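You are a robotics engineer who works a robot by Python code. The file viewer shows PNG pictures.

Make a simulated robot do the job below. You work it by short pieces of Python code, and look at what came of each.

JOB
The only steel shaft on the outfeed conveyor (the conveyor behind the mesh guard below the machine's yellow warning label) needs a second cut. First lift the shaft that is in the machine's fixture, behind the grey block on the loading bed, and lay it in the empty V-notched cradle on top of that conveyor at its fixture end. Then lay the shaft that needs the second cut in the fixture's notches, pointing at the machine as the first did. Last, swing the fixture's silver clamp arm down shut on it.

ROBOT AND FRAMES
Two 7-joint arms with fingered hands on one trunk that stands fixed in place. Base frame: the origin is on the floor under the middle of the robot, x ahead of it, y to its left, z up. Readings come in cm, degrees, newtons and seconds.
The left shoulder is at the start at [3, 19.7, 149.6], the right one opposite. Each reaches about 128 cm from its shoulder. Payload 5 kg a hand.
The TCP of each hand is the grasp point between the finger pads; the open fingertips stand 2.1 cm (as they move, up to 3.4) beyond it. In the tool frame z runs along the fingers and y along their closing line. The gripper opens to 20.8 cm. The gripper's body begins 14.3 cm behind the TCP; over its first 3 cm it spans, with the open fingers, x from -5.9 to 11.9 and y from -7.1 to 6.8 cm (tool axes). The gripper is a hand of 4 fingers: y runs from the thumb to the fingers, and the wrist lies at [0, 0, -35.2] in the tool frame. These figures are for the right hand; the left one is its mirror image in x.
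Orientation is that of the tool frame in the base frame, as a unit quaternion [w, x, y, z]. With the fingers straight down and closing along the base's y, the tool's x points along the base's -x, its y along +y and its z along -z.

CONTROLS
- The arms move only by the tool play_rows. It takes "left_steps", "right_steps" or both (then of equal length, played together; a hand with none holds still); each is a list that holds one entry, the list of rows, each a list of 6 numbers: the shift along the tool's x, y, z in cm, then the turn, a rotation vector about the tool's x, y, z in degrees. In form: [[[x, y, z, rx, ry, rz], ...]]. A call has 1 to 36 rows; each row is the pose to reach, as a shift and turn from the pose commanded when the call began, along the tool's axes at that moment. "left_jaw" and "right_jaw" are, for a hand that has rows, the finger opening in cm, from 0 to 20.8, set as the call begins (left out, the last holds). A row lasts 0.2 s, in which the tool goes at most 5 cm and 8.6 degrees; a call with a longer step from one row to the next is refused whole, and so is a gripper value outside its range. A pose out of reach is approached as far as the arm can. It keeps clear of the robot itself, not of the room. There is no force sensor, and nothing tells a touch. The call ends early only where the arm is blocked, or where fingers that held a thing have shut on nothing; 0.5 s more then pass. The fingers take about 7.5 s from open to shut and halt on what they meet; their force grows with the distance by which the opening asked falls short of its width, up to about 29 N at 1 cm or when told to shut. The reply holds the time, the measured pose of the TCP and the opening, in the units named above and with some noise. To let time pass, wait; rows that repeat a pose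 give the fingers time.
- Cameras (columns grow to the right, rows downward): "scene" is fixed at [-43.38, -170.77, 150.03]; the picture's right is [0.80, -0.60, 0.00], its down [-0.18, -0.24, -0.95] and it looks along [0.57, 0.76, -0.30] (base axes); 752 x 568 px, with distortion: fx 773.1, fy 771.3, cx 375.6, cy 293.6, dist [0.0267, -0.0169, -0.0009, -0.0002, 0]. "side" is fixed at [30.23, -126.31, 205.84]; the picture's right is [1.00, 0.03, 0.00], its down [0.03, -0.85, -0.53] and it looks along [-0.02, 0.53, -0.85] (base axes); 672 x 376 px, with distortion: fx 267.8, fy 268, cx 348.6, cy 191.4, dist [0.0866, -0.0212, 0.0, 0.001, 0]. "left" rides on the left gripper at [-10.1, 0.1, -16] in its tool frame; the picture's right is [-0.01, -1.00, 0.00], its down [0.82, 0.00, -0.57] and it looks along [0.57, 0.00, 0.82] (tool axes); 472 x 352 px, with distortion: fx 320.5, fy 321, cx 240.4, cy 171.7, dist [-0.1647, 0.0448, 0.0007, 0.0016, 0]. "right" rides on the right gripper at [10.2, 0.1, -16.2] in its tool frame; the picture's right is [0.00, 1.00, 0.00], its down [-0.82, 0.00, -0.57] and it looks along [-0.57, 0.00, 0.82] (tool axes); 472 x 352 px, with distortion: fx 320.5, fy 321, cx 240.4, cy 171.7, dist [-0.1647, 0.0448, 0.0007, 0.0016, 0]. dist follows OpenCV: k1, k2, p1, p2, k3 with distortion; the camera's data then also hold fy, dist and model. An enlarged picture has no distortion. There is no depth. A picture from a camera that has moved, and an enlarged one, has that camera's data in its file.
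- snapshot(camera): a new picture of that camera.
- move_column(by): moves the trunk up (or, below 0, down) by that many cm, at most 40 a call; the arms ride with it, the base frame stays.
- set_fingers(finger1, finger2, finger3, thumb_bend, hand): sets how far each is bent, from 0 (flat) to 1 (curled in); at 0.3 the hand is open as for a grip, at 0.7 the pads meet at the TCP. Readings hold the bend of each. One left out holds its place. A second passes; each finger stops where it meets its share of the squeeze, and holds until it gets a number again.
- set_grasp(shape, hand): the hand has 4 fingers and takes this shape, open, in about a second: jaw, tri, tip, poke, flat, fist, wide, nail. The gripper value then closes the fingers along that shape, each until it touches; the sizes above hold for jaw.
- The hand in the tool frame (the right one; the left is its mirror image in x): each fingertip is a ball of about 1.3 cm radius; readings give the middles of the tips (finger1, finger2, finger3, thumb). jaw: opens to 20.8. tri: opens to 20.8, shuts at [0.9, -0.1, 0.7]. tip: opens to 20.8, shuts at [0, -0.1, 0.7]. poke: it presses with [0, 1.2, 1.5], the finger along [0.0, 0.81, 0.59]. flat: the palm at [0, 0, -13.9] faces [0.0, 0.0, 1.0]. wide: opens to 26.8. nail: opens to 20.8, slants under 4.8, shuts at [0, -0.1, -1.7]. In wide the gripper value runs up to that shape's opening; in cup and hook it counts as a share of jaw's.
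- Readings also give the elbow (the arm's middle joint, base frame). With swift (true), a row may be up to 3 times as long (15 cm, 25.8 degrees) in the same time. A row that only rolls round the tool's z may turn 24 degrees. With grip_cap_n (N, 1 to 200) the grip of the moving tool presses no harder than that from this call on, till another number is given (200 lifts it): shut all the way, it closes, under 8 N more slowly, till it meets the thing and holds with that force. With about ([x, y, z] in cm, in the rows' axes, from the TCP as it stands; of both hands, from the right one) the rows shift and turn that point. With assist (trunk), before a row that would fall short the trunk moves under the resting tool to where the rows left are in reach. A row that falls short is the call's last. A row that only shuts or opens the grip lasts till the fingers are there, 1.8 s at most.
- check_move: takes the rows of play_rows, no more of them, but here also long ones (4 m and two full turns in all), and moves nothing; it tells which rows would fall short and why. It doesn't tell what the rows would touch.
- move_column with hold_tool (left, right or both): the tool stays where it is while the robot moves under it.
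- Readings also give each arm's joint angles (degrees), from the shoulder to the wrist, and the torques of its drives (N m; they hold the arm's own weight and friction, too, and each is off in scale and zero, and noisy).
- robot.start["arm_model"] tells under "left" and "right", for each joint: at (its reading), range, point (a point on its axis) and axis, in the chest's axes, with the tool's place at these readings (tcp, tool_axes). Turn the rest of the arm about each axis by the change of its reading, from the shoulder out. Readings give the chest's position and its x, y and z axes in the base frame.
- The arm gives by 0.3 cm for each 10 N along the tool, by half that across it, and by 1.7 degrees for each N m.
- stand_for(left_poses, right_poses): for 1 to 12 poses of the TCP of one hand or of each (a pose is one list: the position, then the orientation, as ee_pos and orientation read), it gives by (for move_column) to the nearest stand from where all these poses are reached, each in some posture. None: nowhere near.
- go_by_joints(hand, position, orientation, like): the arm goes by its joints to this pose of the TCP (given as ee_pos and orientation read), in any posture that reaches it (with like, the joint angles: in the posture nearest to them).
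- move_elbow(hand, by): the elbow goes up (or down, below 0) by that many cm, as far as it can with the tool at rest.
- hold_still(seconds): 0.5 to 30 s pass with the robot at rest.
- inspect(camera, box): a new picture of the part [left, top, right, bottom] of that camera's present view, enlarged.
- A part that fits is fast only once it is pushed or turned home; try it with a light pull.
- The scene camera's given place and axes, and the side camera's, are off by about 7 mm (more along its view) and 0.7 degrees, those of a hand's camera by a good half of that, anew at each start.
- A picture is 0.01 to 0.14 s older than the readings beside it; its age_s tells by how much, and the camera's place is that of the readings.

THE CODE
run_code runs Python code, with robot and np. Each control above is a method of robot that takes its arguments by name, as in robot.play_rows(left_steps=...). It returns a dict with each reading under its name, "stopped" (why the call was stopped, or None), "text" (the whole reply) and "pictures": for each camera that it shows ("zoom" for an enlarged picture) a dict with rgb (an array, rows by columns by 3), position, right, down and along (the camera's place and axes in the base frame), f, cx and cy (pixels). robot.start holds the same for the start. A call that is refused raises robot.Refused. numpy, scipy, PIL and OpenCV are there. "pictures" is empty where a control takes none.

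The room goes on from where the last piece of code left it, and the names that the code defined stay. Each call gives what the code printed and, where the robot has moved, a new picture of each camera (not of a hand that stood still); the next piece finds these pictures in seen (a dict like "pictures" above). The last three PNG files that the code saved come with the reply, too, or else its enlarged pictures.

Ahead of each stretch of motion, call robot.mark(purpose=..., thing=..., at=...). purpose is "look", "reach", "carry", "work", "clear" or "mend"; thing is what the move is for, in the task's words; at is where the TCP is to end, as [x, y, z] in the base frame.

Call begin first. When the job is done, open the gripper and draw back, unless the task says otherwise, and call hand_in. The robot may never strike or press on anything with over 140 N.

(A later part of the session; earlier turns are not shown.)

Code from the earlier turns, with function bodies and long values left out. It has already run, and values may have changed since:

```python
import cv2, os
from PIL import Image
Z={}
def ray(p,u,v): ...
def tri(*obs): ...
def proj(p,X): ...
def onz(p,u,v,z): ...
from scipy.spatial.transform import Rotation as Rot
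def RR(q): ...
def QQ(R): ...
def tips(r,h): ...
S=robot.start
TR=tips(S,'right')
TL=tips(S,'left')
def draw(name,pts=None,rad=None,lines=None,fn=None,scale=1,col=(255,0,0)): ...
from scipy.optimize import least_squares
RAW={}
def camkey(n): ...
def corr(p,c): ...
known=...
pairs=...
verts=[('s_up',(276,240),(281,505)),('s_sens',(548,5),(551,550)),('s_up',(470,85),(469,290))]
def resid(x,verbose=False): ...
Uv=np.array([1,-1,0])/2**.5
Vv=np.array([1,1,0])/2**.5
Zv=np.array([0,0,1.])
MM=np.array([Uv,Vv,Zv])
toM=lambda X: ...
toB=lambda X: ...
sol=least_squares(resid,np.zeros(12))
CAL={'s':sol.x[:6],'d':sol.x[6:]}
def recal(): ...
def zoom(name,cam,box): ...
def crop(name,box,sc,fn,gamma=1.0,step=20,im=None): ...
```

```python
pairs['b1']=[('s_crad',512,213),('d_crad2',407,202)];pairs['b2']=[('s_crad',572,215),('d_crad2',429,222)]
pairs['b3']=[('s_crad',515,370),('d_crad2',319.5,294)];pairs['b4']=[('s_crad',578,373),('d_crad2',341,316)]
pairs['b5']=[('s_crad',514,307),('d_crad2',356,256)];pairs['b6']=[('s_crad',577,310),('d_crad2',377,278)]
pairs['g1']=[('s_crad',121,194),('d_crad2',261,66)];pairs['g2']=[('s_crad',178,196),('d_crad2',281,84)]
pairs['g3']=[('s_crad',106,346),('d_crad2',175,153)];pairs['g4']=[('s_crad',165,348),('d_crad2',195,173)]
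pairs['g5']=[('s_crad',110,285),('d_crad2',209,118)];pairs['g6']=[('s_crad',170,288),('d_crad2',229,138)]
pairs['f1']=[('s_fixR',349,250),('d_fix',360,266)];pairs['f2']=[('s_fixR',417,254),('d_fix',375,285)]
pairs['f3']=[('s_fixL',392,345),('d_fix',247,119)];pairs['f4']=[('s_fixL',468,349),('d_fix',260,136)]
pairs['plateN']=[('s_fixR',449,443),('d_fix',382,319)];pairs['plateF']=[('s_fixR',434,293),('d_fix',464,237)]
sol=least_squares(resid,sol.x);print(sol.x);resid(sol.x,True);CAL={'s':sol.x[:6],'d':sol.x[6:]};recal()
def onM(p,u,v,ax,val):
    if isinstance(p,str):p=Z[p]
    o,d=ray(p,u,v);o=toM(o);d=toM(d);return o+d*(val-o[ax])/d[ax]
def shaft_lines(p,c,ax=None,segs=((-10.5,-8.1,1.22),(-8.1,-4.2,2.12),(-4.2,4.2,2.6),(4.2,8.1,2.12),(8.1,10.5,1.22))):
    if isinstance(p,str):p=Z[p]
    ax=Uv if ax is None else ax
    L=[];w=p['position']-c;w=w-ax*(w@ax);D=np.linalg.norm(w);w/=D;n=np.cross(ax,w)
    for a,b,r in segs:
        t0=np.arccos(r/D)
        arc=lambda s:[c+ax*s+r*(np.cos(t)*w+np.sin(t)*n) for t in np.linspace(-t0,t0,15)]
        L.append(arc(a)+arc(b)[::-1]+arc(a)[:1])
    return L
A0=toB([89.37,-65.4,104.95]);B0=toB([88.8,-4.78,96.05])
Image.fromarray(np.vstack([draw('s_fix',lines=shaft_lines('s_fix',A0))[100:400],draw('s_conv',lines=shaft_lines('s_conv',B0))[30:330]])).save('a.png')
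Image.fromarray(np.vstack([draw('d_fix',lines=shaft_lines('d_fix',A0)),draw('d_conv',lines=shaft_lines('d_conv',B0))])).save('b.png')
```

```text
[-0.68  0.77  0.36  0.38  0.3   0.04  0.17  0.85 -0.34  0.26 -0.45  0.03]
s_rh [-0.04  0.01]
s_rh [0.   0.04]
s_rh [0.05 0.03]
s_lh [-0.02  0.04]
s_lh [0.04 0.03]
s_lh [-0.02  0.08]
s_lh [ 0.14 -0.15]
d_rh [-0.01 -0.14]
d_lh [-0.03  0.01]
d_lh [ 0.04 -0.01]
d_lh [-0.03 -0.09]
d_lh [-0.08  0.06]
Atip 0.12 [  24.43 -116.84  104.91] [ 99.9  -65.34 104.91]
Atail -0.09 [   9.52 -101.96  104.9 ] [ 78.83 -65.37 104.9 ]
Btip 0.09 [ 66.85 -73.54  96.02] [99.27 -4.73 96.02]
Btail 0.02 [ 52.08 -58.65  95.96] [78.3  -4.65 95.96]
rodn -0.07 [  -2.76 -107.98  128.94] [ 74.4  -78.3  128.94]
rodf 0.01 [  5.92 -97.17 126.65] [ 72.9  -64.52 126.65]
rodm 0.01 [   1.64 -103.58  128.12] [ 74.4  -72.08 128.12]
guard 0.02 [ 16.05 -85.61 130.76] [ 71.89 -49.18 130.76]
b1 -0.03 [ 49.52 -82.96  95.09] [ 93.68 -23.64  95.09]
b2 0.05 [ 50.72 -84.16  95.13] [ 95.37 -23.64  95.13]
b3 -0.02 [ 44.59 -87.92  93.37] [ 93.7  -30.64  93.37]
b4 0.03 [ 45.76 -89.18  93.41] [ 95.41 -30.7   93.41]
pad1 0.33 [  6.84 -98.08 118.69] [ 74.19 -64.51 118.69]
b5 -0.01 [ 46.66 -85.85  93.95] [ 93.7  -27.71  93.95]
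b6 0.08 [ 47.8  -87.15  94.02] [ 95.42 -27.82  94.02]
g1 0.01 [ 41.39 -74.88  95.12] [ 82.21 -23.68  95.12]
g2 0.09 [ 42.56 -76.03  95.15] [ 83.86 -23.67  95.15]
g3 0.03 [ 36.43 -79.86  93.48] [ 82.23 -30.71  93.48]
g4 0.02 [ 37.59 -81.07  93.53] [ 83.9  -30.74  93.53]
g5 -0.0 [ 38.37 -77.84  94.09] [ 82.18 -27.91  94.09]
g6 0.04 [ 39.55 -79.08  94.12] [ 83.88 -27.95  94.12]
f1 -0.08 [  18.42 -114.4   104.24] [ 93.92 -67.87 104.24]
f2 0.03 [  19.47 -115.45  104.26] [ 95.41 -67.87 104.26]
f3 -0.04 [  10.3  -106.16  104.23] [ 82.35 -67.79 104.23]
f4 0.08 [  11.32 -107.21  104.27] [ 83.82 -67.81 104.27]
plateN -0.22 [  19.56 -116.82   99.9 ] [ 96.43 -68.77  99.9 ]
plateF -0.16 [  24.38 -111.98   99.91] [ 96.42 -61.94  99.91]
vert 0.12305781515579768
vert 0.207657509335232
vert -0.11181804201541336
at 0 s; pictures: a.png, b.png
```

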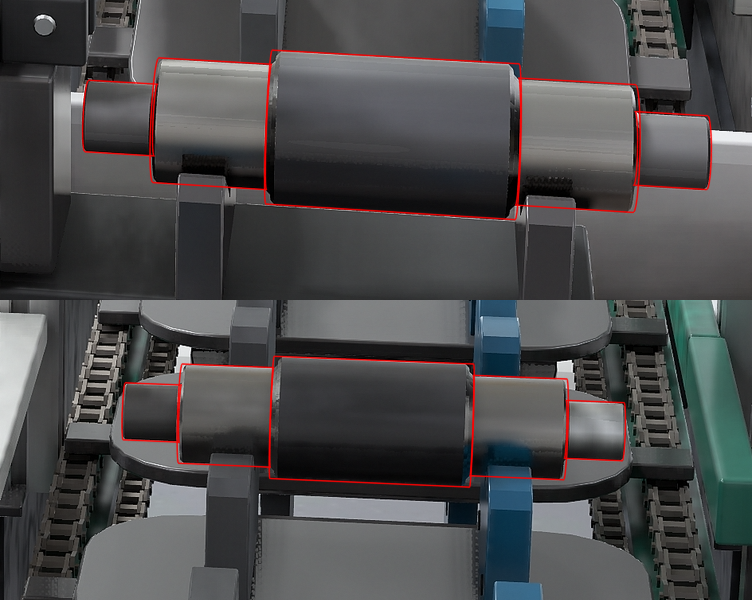

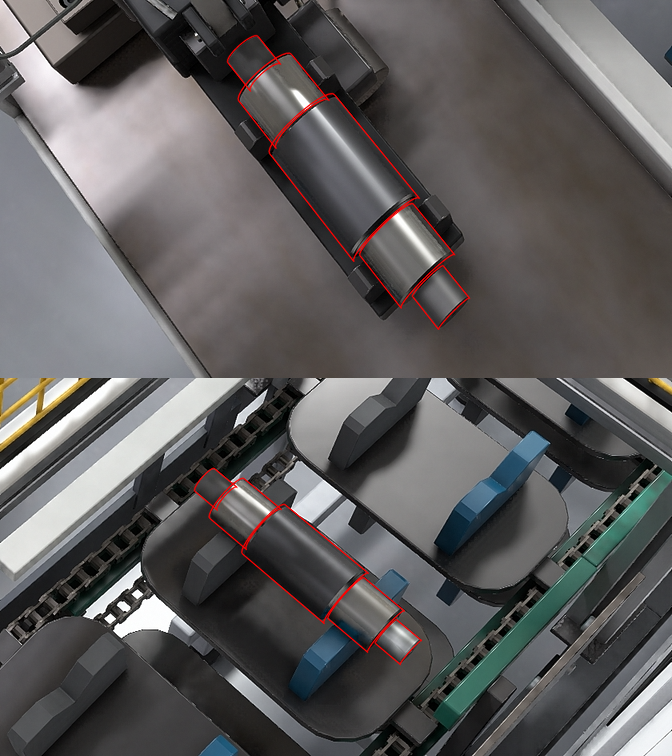

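```python
def T(*o):
    X,e=tri(*o);return toM(X),e
print('B lobe',T(('s_crad',503,40),('d_crad2',554,60)),T(('s_crad',559,42),('d_crad2',576,78)))
print('Vbot', onM('d_crad2',402,257,0,95.4),onM('d_crad2',381,236,0,93.7),onM('d_crad2',258,118,0,83.87),onM('d_crad2',238,100,0,82.2))
print('pin', onM('s_fixL',165,96,1,-67.5),T(('s_fixL',165,96),('d_fix',197,36)))
for n,uv in dict(tipback=(224,108),tipfront=(300,84),padtop=(329,113),padtopout=(346,96),padlow=(360,191),padlowout=(383,163),backknee=(345,325),base=(400,386),basef=(462,388)).items():
    print(n,onM('s_clamp',*uv,1,-66.2))
print('tip',T(('s_sens',268,526),('d_clamp',285,106)),T(('s_sens',403,465),('d_clamp',313,100)),T(('s_sens',286,497),('d_clamp',308,88)))
print('backplate',onM('s_fixL',181,190,1,-67.7),onM('s_fixL',209,190,1,-63.0),onM('s_fixL',236,160,1,-67.3),onM('s_fixL',236,40,1,-67.3))
print('sensor tip',T(('s_sens',440,378),('d_sens',400,173)))
print('guardL top corner',T(('s_up',190,292),('d_sens',186,118)))
print('guardR far corner',T(('scene0',413,140),('side0',436,110)))
print('guardR far machine',T(('scene0',583,141),('side0',526,160)))
print('red handle',T(('scene0',598,210),('side0',485,211)))
print('small sensor',T(('scene0',582,390),('d_crad',541,306)))
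print('bed wall end',T(('scene0',650,448),('side0',394,320)))
print('bed wall',onM('s_fixR',700,160,2,99),onM('s_fixR',700,160,1,-48))
zoom('s_wall','scene',[540,90,752,500])
zoom('d_wide','side',[200,90,560,376])
def Rtool(roll=0,pitch=0,flip=False,yaw=0):
    # roll>0: wrist leans to +V ; pitch>0: wrist leans to -U
    R=np.c_[-Uv,Vv,-Zv] if not flip else np.c_[Uv,-Vv,-Zv]
    R=Rot.from_rotvec(np.radians(yaw)*Zv).as_matrix()@R
    return Rot.from_rotvec(-np.radians(roll)*Uv).as_matrix()@Rot.from_rotvec(-np.radians(pitch)*Vv).as_matrix()@R
for fl in(False,True):
  for roll in (0,5,10,15,20):
    R=Rtool(roll,0,fl);p=A0-R[:,2]*1.0
    print(fl,roll,toM(-R[:,2]),robot.stand_for(right_poses=[list(p)+QQ(R)])['text'])
```

```text
B lobe (array([ 93.7 , -10.85,  95.49]), [0.1, 0.1]) (array([ 95.39, -10.82,  95.51]), [0.03, 0.03])
Vbot [ 95.4  -25.52  93.08] [ 93.7  -25.36  92.76] [ 83.87 -25.38  92.95] [ 82.2  -25.33  92.72]
pin [ 77.71 -67.5  109.33] (array([ 77.62, -67.08, 109.13]), [0.03, 0.03])
tipback [ 70.97 -66.2  118.71]
tipfront [ 73.26 -66.2  119.56]
padtop [ 74.11 -66.2  118.69]
padtopout [ 74.63 -66.2  119.24]
padlow [ 75.   -66.2  116.27]
padlowout [ 75.7  -66.2  117.19]
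backknee [ 74.49 -66.2  111.93]
base [ 76.14 -66.2  110.02]
basef [ 78.02 -66.2  110.07]
tip (array([ 70.9 , -66.12, 118.61]), [0.01, 0.01]) (array([ 72.85, -64.9 , 119.82]), [0.64, 0.64]) (array([ 70.97, -64.69, 118.72]), [0.03, 0.03])
backplate [ 78.05 -67.7  107.37] [ 78.03 -63.   104.99] [ 79.11 -67.3  107.9 ] [ 79.12 -67.3  110.54]
sensor tip (array([ 75.3 , -71.35, 123.6 ]), [0.02, 0.02])
guardL top corner (array([ 71.23, -76.47, 132.83]), [0.57, 0.57])
guardR far corner (array([ 73.17,  15.09, 132.92]), [0.34, 0.34])
guardR far machine (array([108.66,  17.15, 132.57]), [0.23, 0.23])
red handle (array([110.27,  -1.1 , 121.53]), [0.17, 0.17])
small sensor (array([107.37, -20.4 ,  92.53]), [0.0, 0.0])
bed wall end (array([113.12, -45.14,  94.94]), [1.01, 1.01])
bed wall [103.9 -52.3  99. ] [104.55 -48.    96.77]
False 0 [0. 0. 1.] by: None
False 5 [-0.    0.09  1.  ] by: None
False 10 [0.   0.17 0.98] by: 0.0
False 15 [-0.    0.26  0.97] by: 0.0
False 20 [-0.    0.34  0.94] by: 0.0
True 0 [0. 0. 1.] by: None
True 5 [-0.    0.09  1.  ] by: None
True 10 [0.   0.17 0.98] by: 0.0
True 15 [-0.    0.26  0.97] by: 0.0
True 20 [-0.    0.34  0.94] by: 0.0
at 0 s; pictures: scene, side, 024_zoom.png, 025_zoom.png
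```

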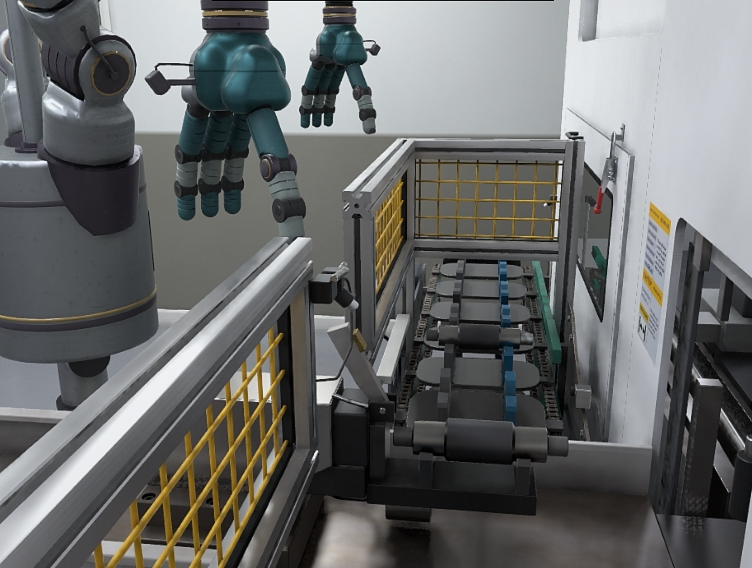

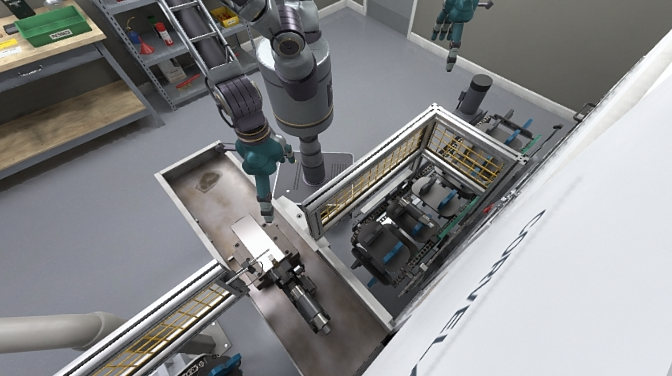

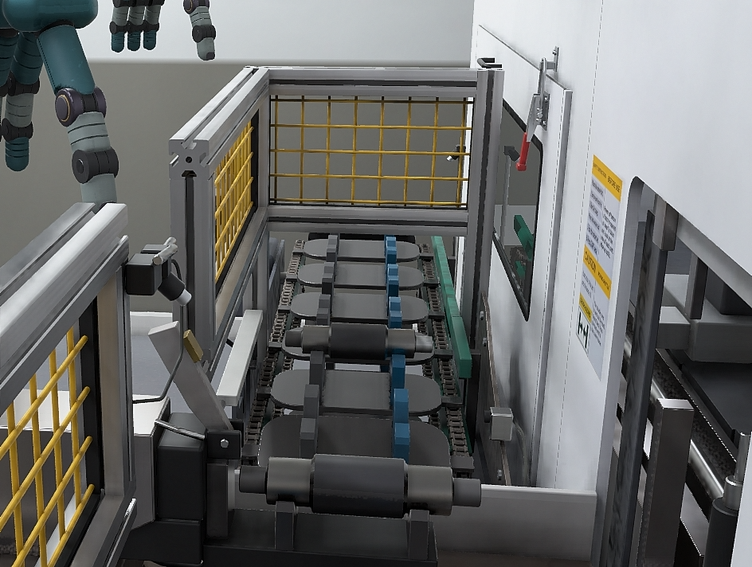

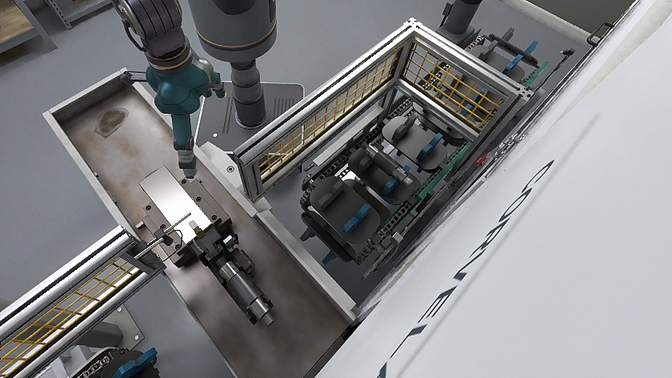

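```python
zoom('d_B','side',[390,192,445,238])
crop('d_B',(130,40,530,378),2.5 and 3,'a.png',0.7)
crop('s_crad',(400,0,752,300),3,'b.png',0.7)
zoom('d_wrist','side',[150,0,360,200])
```

```text
at 0 s; pictures: a.png, b.png
```

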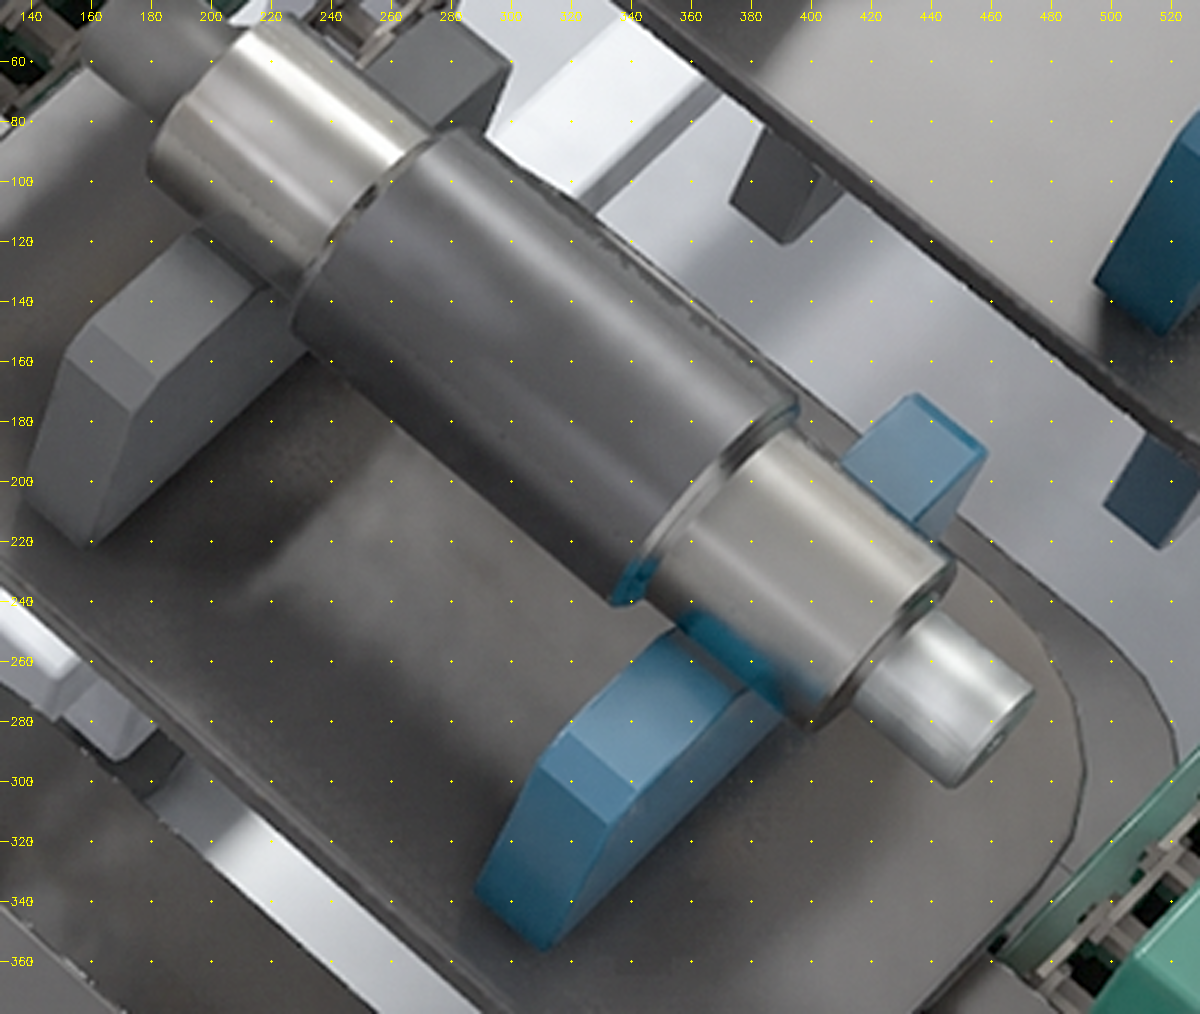

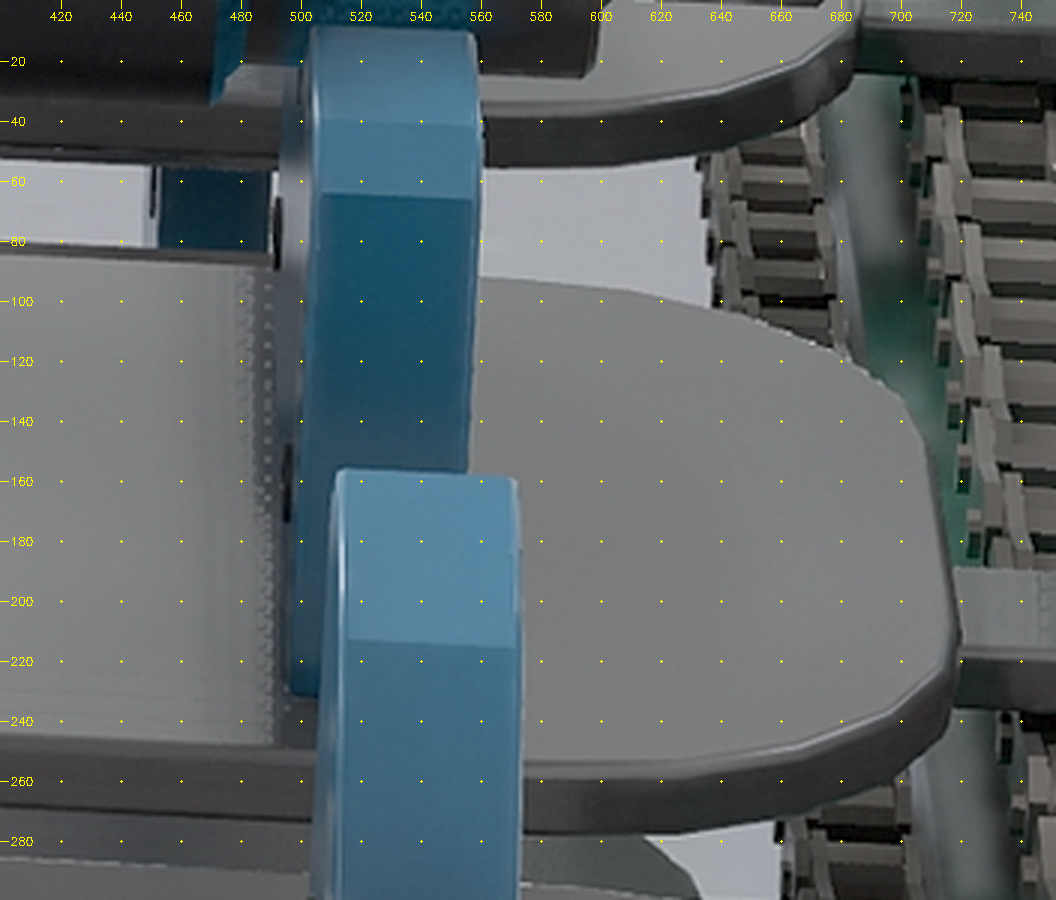

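```python
print('base',T(('s_crad',496,232),('d_B',288,337)))
print('chamf',T(('s_crad',504,64),('d_B',309,294)),T(('s_crad',559,66),('d_B',333,314)))
print('top near',T(('s_crad',504,39),('d_B',319,282)),T(('s_crad',559,41),('d_B',342,303)))
print('top V',T(('s_crad',503,8),('d_B',352,250)),T(('s_crad',558,10),('d_B',375,271)))
print('far V',onM('d_B',435,214,2,95.1),onM('d_B',410,194,2,95.1),onM('d_B',455,193,2,95.1))
def rows_from(p0,R0,poses):
    return [[*map(float,R0.T@(p-p0)),*map(float,np.degrees(Rot.from_matrix(R0.T@R).as_rotvec()))] for p,R in poses]
p0=np.array(S['right_ee_pos']);R0=RR(S['right_orientation'])
print(toM(p0))
poses=[(toB([57,-52,139.5]),Rtool(0,0,True,yaw=200)),(toB([68,-58,139.5]),Rtool(0,0,True,yaw=110)),(toB([82,-58,139.5]),Rtool(8,0,True,yaw=50)),(toB([89,-59,132]),Rtool(15,0,True,yaw=0)),(A0+toB([0,.2,.8]),Rtool(15,0,True))]
r=robot.check_move(right_steps=[rows_from(p0,R0,poses)]);print(r)
```

```text
base (array([ 93.69, -10.22,  88.58]), [0.03, 0.03])
chamf (array([ 93.69, -10.28,  94.47]), [0.0, 0.0]) (array([ 95.39, -10.26,  94.49]), [0.04, 0.04])
top near (array([93.68, -9.63, 95.07]), [0.01, 0.01]) (array([95.38, -9.72, 95.13]), [0.03, 0.03])
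top V (array([93.69, -6.77, 95.04]), [0.0, 0.0]) (array([95.42, -6.89, 95.11]), [0.04, 0.04])
far V [95.45 -1.67 95.1 ] [93.72 -1.7  95.1 ] [95.4   0.21 95.1 ]
[ 56.92 -50.82 129.5 ]
{'stopped': None, 'text': 'right hand would fall short: row 4, 5 (row 4: joint 7 at its end (1 is at the shoulder); short by 3.5 cm and 105.0 degrees; another posture of the arm reaches the last pose; with assist the robot looks for a place from which the rows are in reach)\nright fingertips at the last pose, as now bent (base frame): [[11.5, -119.9, 108.1], [8.9, -117.3, 108.1], [6.3, -114.7, 108.1], [25.0, -101.2, 102.3]]', 'right hand would fall short': 'row 4, 5 (row 4: joint 7 at its end (1 is at the shoulder); short by 3.5 cm and 105.0 degrees; another posture of the arm reaches the last pose; with assist the robot looks for a place from which the rows are in reach)', 'right fingertips at the last pose, as now bent (base frame)': [[11.5, -119.9, 108.1], [8.9, -117.3, 108.1], [6.3, -114.7, 108.1], [25.0, -101.2, 102.3]], 'pictures': {}}
at 0 s; pictures: scene, side
```

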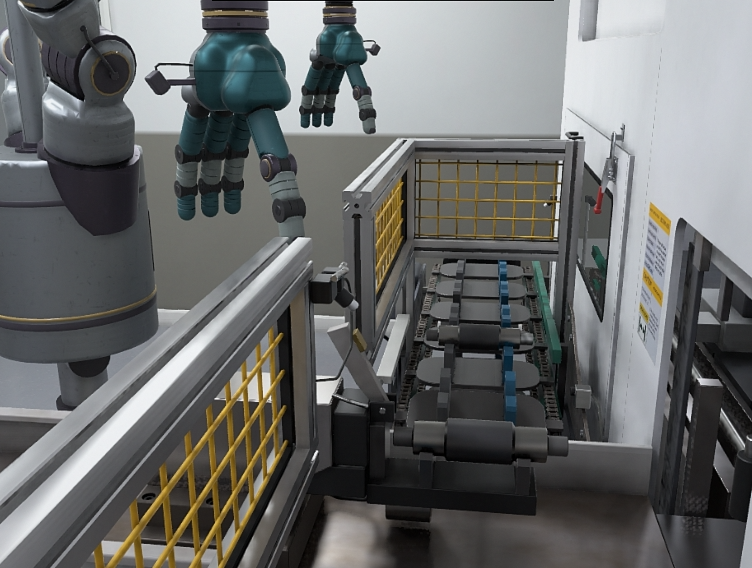

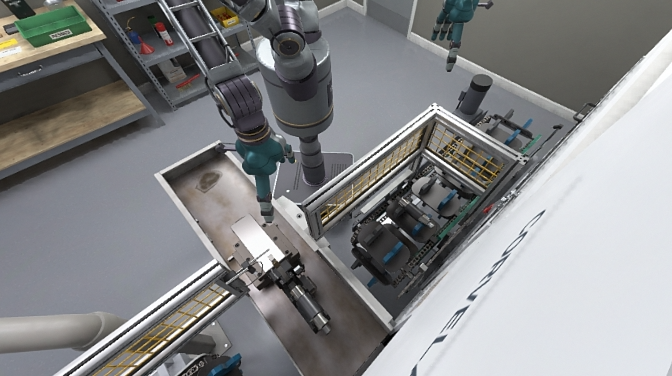

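```python
zoom('d_wr2','side',[190,55,310,185])
zoom('d_far','side',[410,95,540,195])
zoom('s_far','scene',[390,125,600,280])
W=np.array(S['right_ee_pos'])+[0,0,35.2]
draw('d_wr2',[W],6.0,fn='a.png')
Image.fromarray(Z['d_far']['rgb']).save('b.png');Image.fromarray(Z['s_far']['rgb']).save('c.png')
def rows_from(p0,R0,poses):
    out=[];prev=np.zeros(3)
    for p,R in poses:
        rv=Rot.from_matrix(R0.T@R).as_rotvec();a=np.linalg.norm(rv)
        if a>1e-6:
            alt=rv/a*(a-2*np.pi)
            if np.linalg.norm(alt-prev)<np.linalg.norm(rv-prev):rv=alt
        prev=rv;out.append([*map(float,R0.T@(p-p0)),*map(float,np.degrees(rv))])
    return out
r=robot.check_move(right_steps=[rows_from(p0,R0,poses)]);print(r['text'])
```

```text
every row is in reach
right fingertips at the last pose, as now bent (base frame): [[11.5, -119.9, 108.1], [8.9, -117.3, 108.1], [6.3, -114.7, 108.1], [25.0, -101.2, 102.3]]
at 0 s; pictures: scene, side, a.png, b.png, c.png
```

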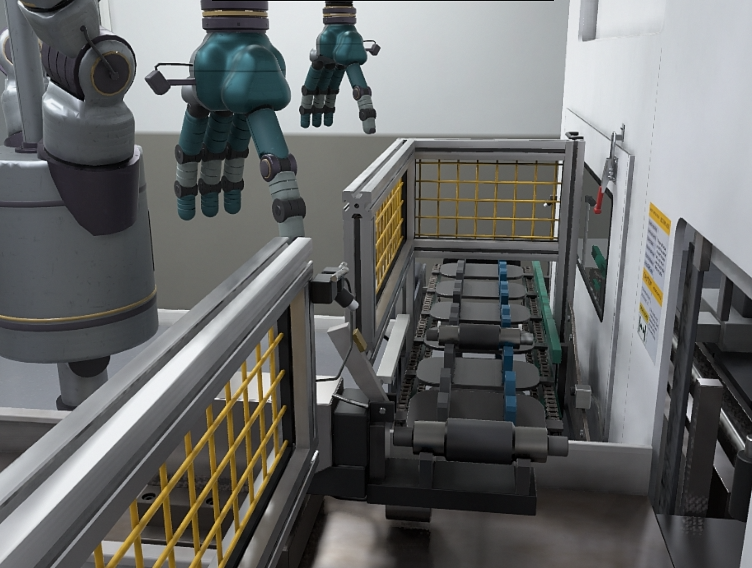

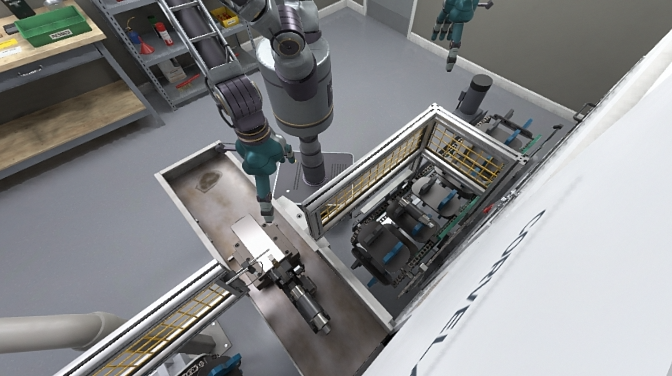

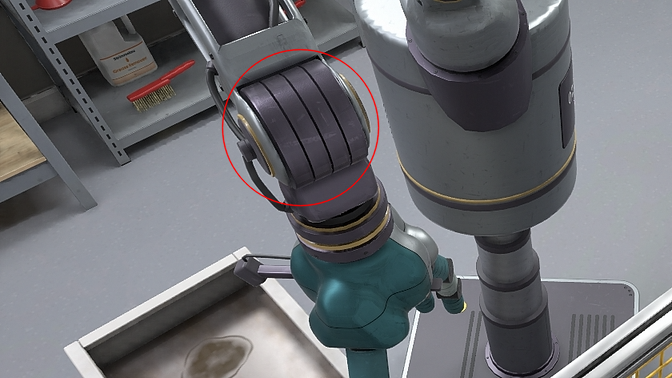

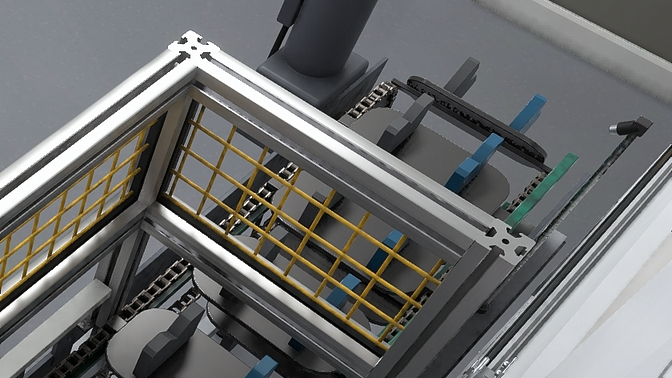

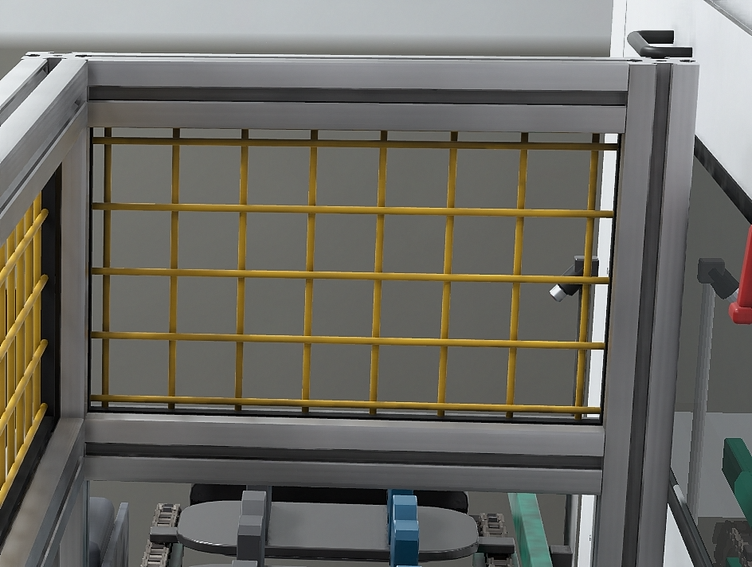

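```python
print('far inner corner',T(('s_far',87,58),('d_far',196,62)),T(('s_far',699,63),('d_far',512,266)))
print('cable',onM('d_sens',433,125,2,125.5),T(('s_sens',385,205),('d_sens',425,108)))
from scipy.interpolate import PchipInterpolator, CubicSpline
BOX={'guardR':([69.8,-49.3,110],[74.0,19,132.9]),'guardFar':([70,13.5,110],[109,19,132.9]),'guardL':([67,-160,110],[72.3,-76,133]),
'sensblk':([71,-79,125.5],[75,-69.5,129.6]),'wall':([110,-200,0],[130,100,250]),'grey':([52,-70,90],[76.3,-60.5,111]),'brk':([76,-67.8,100],[79.1,-63,110.6])}
CAP={'rod':([72.9,-76,126.65],[72.9,-64.9,126.65],0.5),'sens':([73.8,-71.3,126],[75.2,-71.35,123.8],1.0),'cable':([74.5,-68.6,126],[74.5,-68.6,117],0.4),'clamp':([77.3,-65.4,109.5],[72.6,-65.4,118.3],1.4)}
def hand_spheres(gap):
    g=gap/2+1.3;Sx=[]
    def finger(x,y0,y1,zt,r):
        a=np.array([x,y0,-14.]);b=np.array([x,y1,zt]);s=np.sign(y0)
        for t in np.linspace(0,1,12): Sx.append([*(a+(b-a)*t+np.array([0,s*1.9*np.sin(np.pi*t),0])),r+0.3*(0.15<t<0.85)])
    zt=-8.9+np.sqrt(11.05**2-(g-6.5)**2)
    for x in(-3.7,0,3.7):finger(x,5.8,g,zt,1.35)
    finger(0,-4.5,-g-0.2,zt-0.2,1.7)
    for x in(-3.5,0,3.5):
        for y in(-4.5,0,4.5):
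            for z in(-16.5,-19.5):Sx.append([x,y,z,3.0])
    for z in(-23,-26,-29):Sx.append([0,0,z,4.7])
    Sx.append([0,0,-35.2,6.3]);Sx.append([10.8,0,-17,2.4]);Sx.append([7.5,0,-18,1.5])
    return np.array(Sx)
def clearance(poses,gaps,skip=()):
    res={}
    if np.isscalar(gaps):gaps=[gaps]*len(poses)
    for i,((p,R),g) in enumerate(zip(poses,gaps)):
        Sx=hand_spheres(g);X=toM(p+Sx[:,:3]@R.T);r=Sx[:,3]
        for k,(a,b) in BOX.items():
            d=(np.linalg.norm(np.maximum(np.maximum(np.array(a)-X,X-np.array(b)),0),axis=1)-r).min()
            if k not in res or d<res[k][0]:res[k]=(round(float(d),1),i)
        for k,(a,b,rr) in CAP.items():
            a=np.array(a);b=np.array(b);t=np.clip((X-a)@(b-a)/((b-a)@(b-a)),0,1)
            d=(np.linalg.norm(X-a-t[:,None]*(b-a),axis=1)-r-rr).min()
            if k not in res or d<res[k][0]:res[k]=(round(float(d),1),i)
    return {k:v for k,v in res.items() if k not in skip}
# a state is [U,V,z,roll,pitch,yaw] of the point 'off' (tool frame)
def pose_of(s,off=(0,0,0)):
    R=Rtool(s[3],s[4],True,s[5]);return toB(s[:3])-R@np.array(off,float),R
def path(keys,off=(0,0,0)):
    t=np.array([k[0] for k in keys],float);Y=np.array([k[1] for k in keys],float)
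    f=PchipInterpolator(np.r_[t[0]-1,t,t[-1]+1],np.vstack([Y[0],Y,Y[-1]]))
    return [pose_of(f(i),off) for i in range(int(t[0])+1,int(t[-1])+1)]
def steps(rows):
    a=np.vstack([np.zeros(6),np.array(rows)]);d=np.diff(a,axis=0)
    return round(np.linalg.norm(d[:,:3],axis=1).max(),2),round(np.linalg.norm(d[:,3:],axis=1).max(),2),len(rows)
CMD=[p0.copy(),Rtool(0,0,True,225)]
print(np.degrees(Rot.from_matrix(R0.T@CMD[1]).as_rotvec()))
m0=toM(p0)
keys=[(0,[*m0,0,0,225]),(2,[57,-51.3,132.5,0,0,216]),(7,[60,-54.5,139,0,0,177]),(16,[76,-60,139.5,4,0,104]),(22,[86,-61,135,10,0,56]),(28,[89.1,-61.8,121.5,16,0,8]),(32,[89.2,-62.6,114.0,17,0,0])]
P1=path(keys);rows=rows_from(*CMD,P1);print(steps(rows))
gaps=[max(8.5,20.8-2.6*0.2*i) for i in range(len(P1))]
print(clearance(P1,gaps));print(robot.check_move(right_steps=[rows])['text'])
```

```text
far inner corner (array([ 73.57,  14.39, 133.01]), [0.26, 0.26]) (array([108.87,  14.01, 132.91]), [0.11, 0.11])
cable [ 75.19 -68.77 125.5 ] (array([ 74.1 , -68.59, 125.95]), [0.27, 0.27])
[ 0.11 -0.   -0.  ]
(np.float64(2.67), np.float64(9.84), 32)
{'guardR': (3.0, 11), 'guardFar': (54.2, 2), 'guardL': (11.6, 12), 'sensblk': (9.2, 31), 'wall': (7.6, 29), 'grey': (8.2, 31), 'brk': (5.8, 31), 'rod': (7.9, 0), 'sens': (8.3, 31), 'cable': (9.0, 31), 'clamp': (6.9, 31)}
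every row is in reach
right fingertips at the last pose, as now bent (base frame): [[13.3, -117.9, 116.7], [10.6, -115.2, 116.7], [8.0, -112.6, 116.7], [26.6, -99.3, 110.1]]
at 0 s; pictures: scene, side
```

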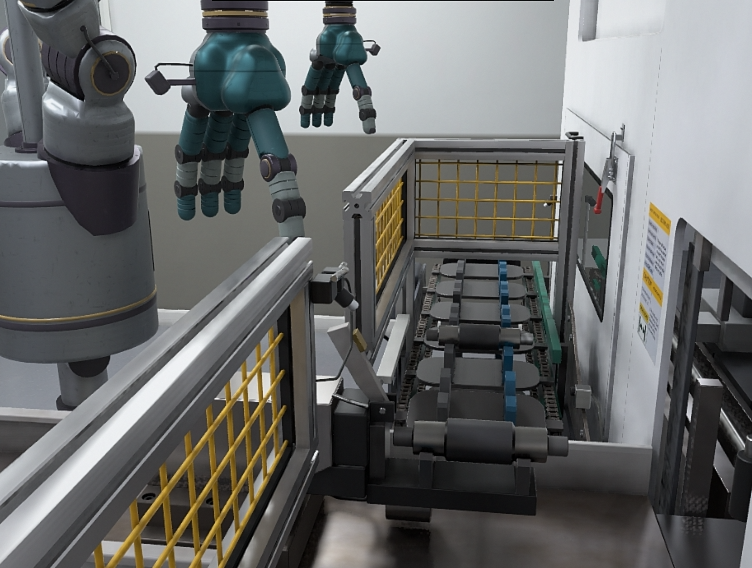

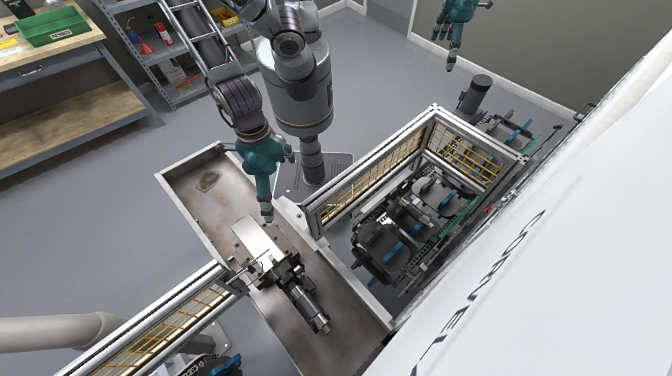

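```python
keys=[(0,[*m0,0,0,225]),(2,[57,-51.3,132.5,0,0,216]),(7,[60,-54.5,139.3,0,0,178]),(16,[75.5,-60,140.3,3,0,108]),(23,[86,-61,135,9,0,55]),(30,[89.1,-61.8,121.0,16,0,7]),(34,[89.2,-62.75,113.5,17,0,0])]
P1=path(keys);rows=rows_from(*CMD,P1);print(steps(rows))
gaps=[max(8.5,20.8-2.6*0.2*i) for i in range(len(P1))]
print(clearance(P1,gaps))
LOG=[]
def report(r):
    p=np.array(r['right_ee_pos']);R=RR(r['right_orientation'])
    print('t',r['time'],'stopped',r['stopped'],'TCP M',toM(p),'err M',toM(p-CMD[0]),'rot err M',toM(np.degrees(Rot.from_matrix(R@CMD[1].T).as_rotvec())))
    print('gap',r['right_finger_gap'],'tips tool',r['right_fingertips'],'\ntips M',toM(tips(r,'right')).tolist().__repr__() if False else np.round(toM(tips(r,'right')),2).tolist())
    print('q',r['right_joint angles'],'tau',r['right_joint torques'],'elbow M',toM(r['right_elbow']),'chest',r['chest position'])
def play(poses,jaw=None,**kw):
    rows=rows_from(*CMD,poses)
    if jaw is not None:kw['right_jaw']=jaw
    r=robot.play_rows(right_steps=[rows],**kw);LOG.append(r)
    CMD[0],CMD[1]=poses[-1][0].copy(),poses[-1][1].copy()
    if r['stopped']:print(r['text'])
    report(r);return r
assert steps(rows)[1]<8.6
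robot.mark(purpose='reach',thing="the shaft in the machine's fixture",at=[float(v) for v in toB([89.2,-65.15,105.6])])
r=play(P1,8.5)
zoom('s_now','scene',[340,220,640,500]);zoom('d_now','side',[240,230,400,360])
```

```text
(np.float64(2.48), np.float64(8.55), 34)
{'guardR': (3.8, 11), 'guardFar': (54.2, 2), 'guardL': (11.6, 12), 'sensblk': (9.2, 32), 'wall': (7.6, 31), 'grey': (8.1, 33), 'brk': (5.6, 33), 'rod': (7.9, 0), 'sens': (8.3, 32), 'cable': (9.0, 33), 'clamp': (6.8, 33)}
t 8.0 stopped None TCP M [ 89.08 -62.78 113.74] err M [-0.12 -0.03  0.24] rot err M [-0.23 -0.16  0.09]
gap 8.43 tips tool [[3.68, 5.49, 0.78], [0.04, 5.52, 0.75], [-3.67, 5.5, 0.8], [-0.04, -5.79, 0.58]] 
tips M [[92.77, -68.25, 114.63], [89.13, -68.27, 114.66], [85.42, -68.27, 114.6], [89.04, -57.42, 111.47]]
q [-81.1, -51.1, -125.8, 63.3, -71.5, 67.0, 93.8] tau [-3.63, 57.03, 14.88, -14.71, -1.49, 0.27, -0.06] elbow M [ 46.85 -46.1  162.47] chest [0.49, -0.58, 149.34]
at 8 s; pictures: scene, right, side, 049_zoom.png, 050_zoom.png
```

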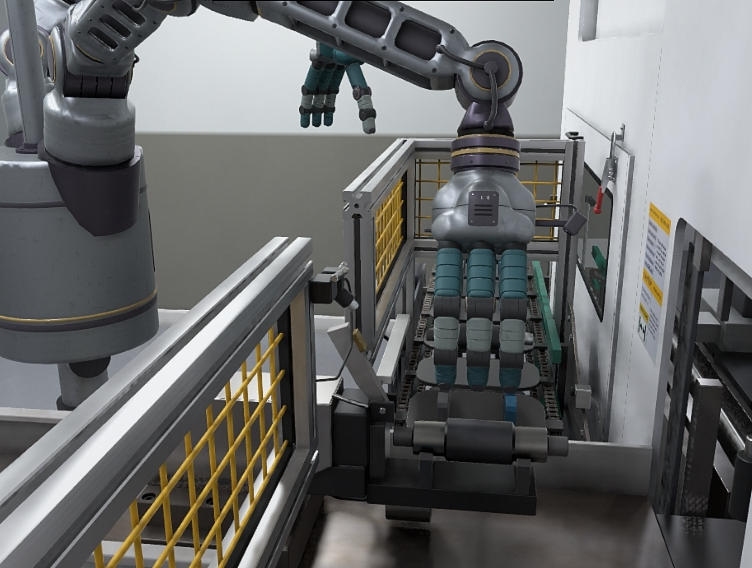

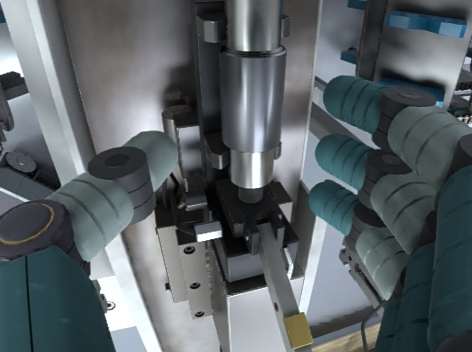

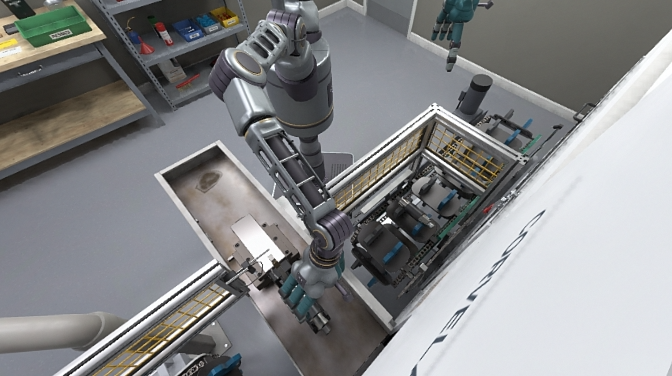

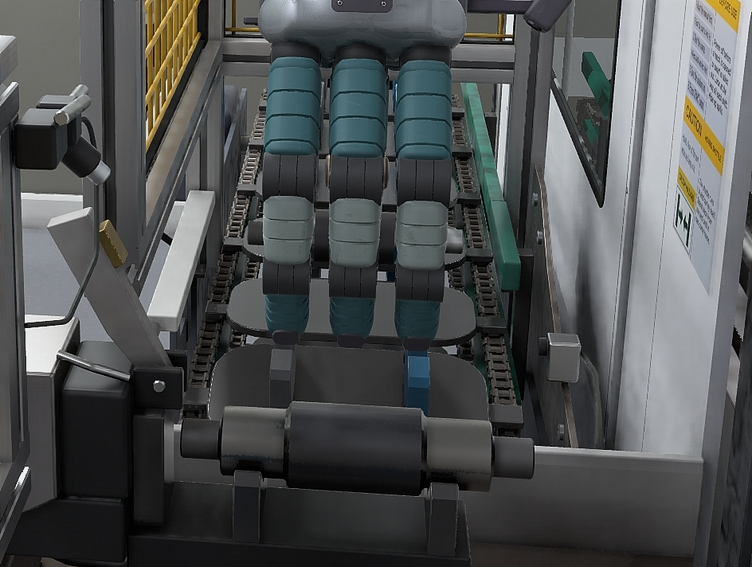

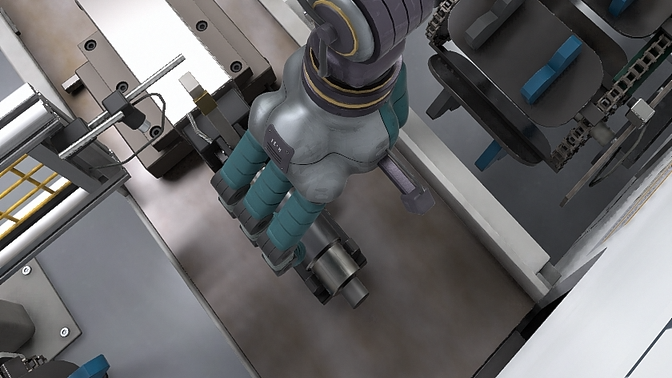

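```python
A0=toB([89.37,-65.36,104.9]);B0=toB([88.8,-4.7,96.0])
r1=r;T1=tips(r1,'right')
Z['h1']=seen['right'];RAW['h1']=Z['h1']
zoom('h1z','right',[130,0,400,250]);zoom('s_t1','scene',[420,330,545,424]);zoom('d_t1','side',[265,265,345,335])
im=draw('h1z',T1,1.3,lines=shaft_lines('h1z',A0),scale=2,fn='a.png')
draw('s_t1',T1,1.3,fn='b.png');draw('d_t1',T1,1.3,fn='c.png')
```

```text
at 8 s; pictures: a.png, b.png, c.png
```

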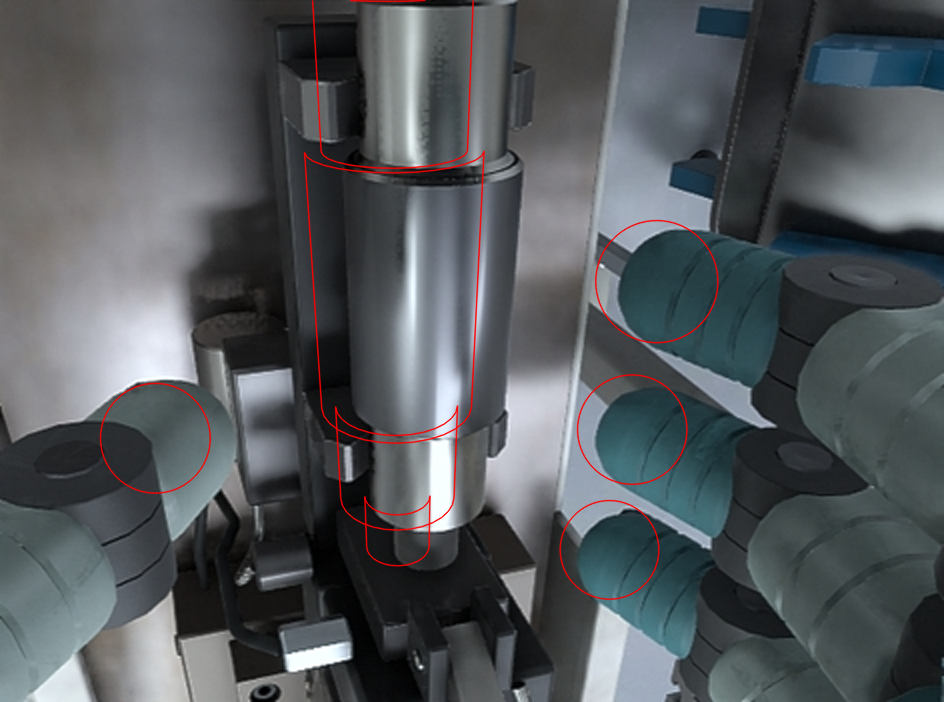

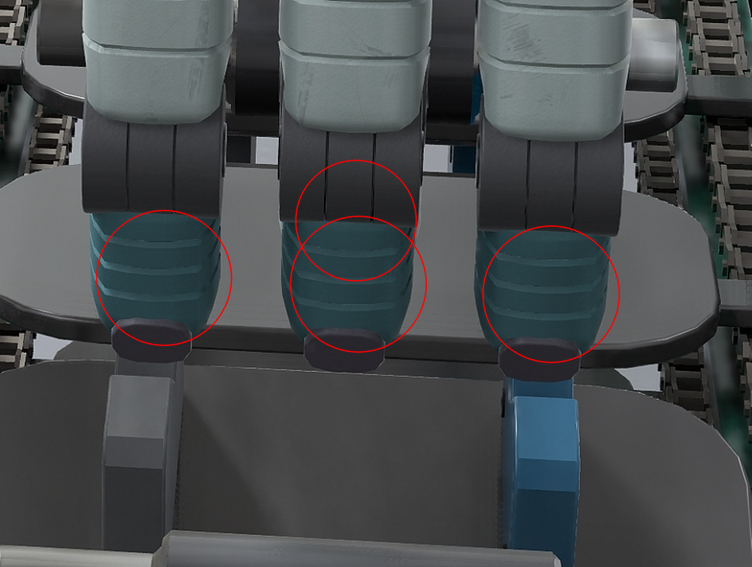

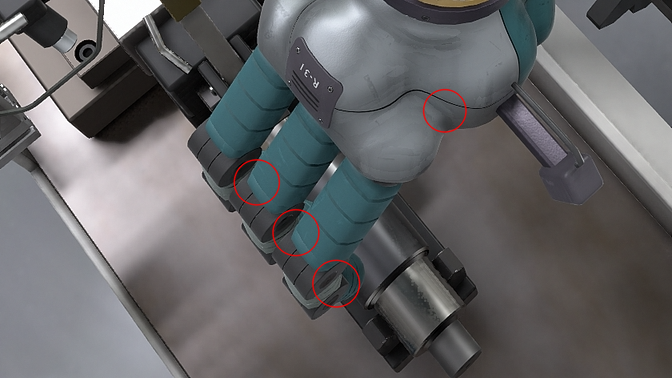

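```python
zoom('h1a','right',[190,0,320,97]);zoom('h1b','right',[190,120,330,225]);zoom('h1c','right',[205,215,385,352])
crop('h1a',(0,0,472,352),2,'a.png',0.6,40);crop('h1b',(0,0,472,352),2,'b.png',0.6,40);crop('h1c',(0,0,472,352),2,'c.png',0.6,40)
zoom('h1t','right',[90,50,390,270])
```

```text
at 8 s; pictures: a.png, b.png, c.png
```

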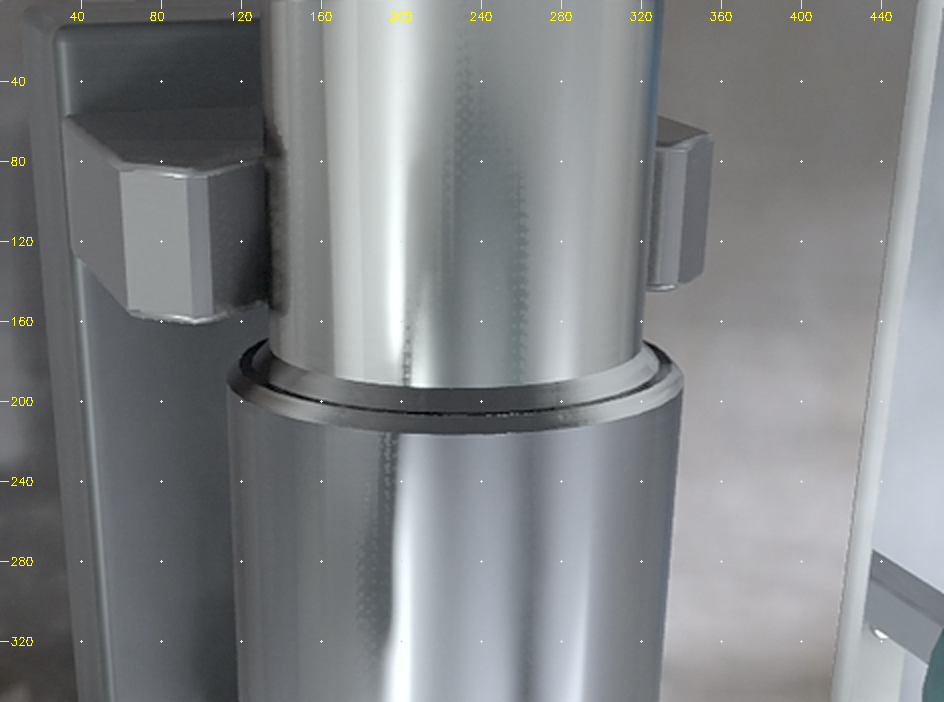

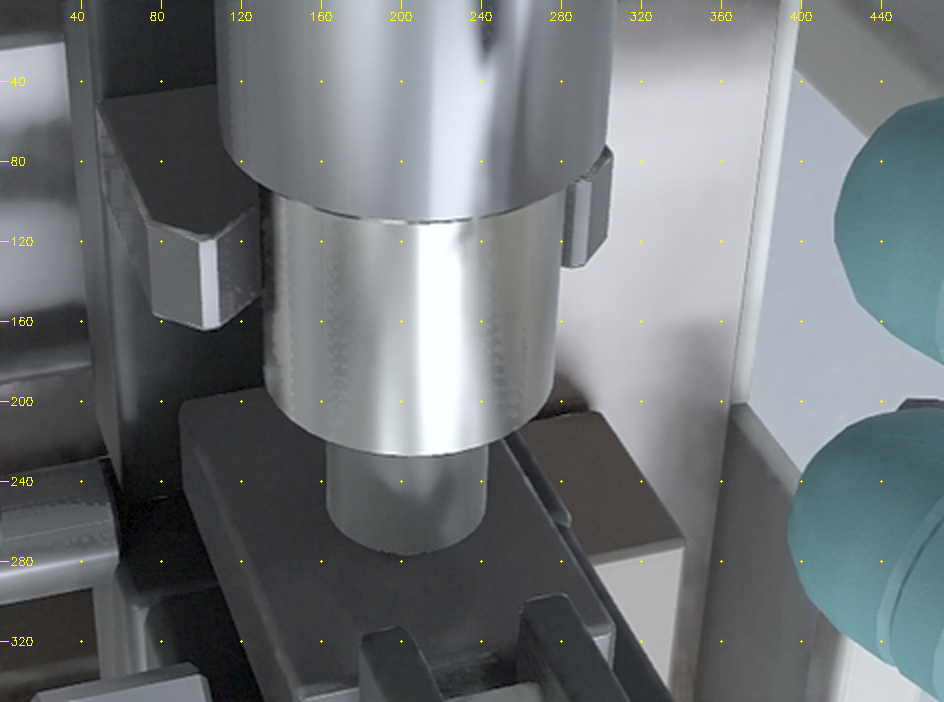

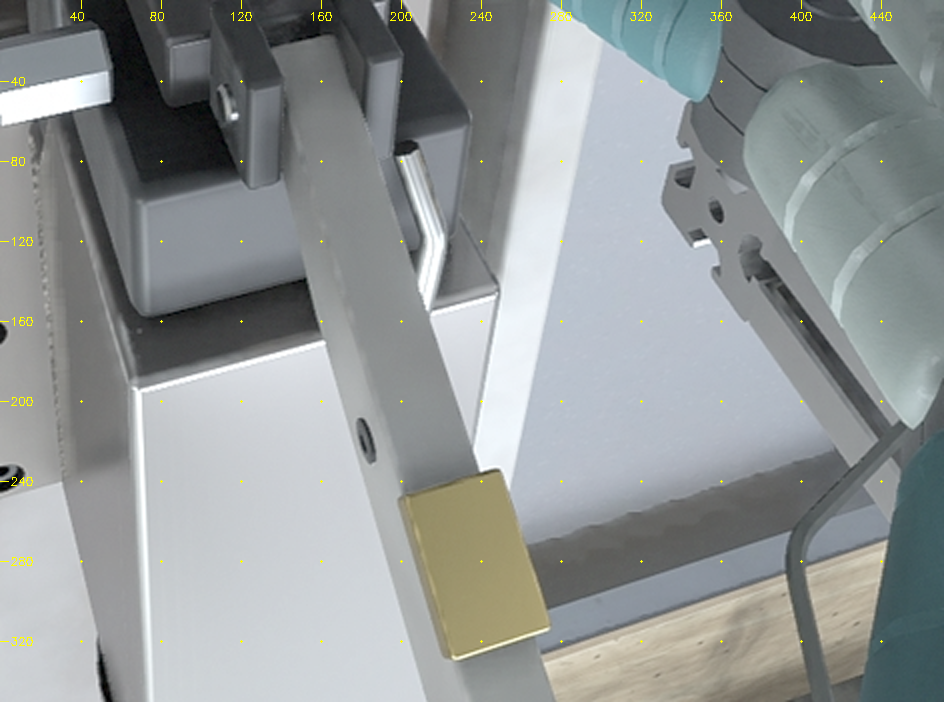

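```python
crop('h1t',(0,0,472,352),2,'a.png',0.7,40)
crop('d_clamp',(270,75,470,300),4,'b.png',0.7,20)
crop('s_clamp',(210,55,410,215),4,'c.png',0.8,20)
```

```text
at 8 s; pictures: a.png, b.png, c.png
```

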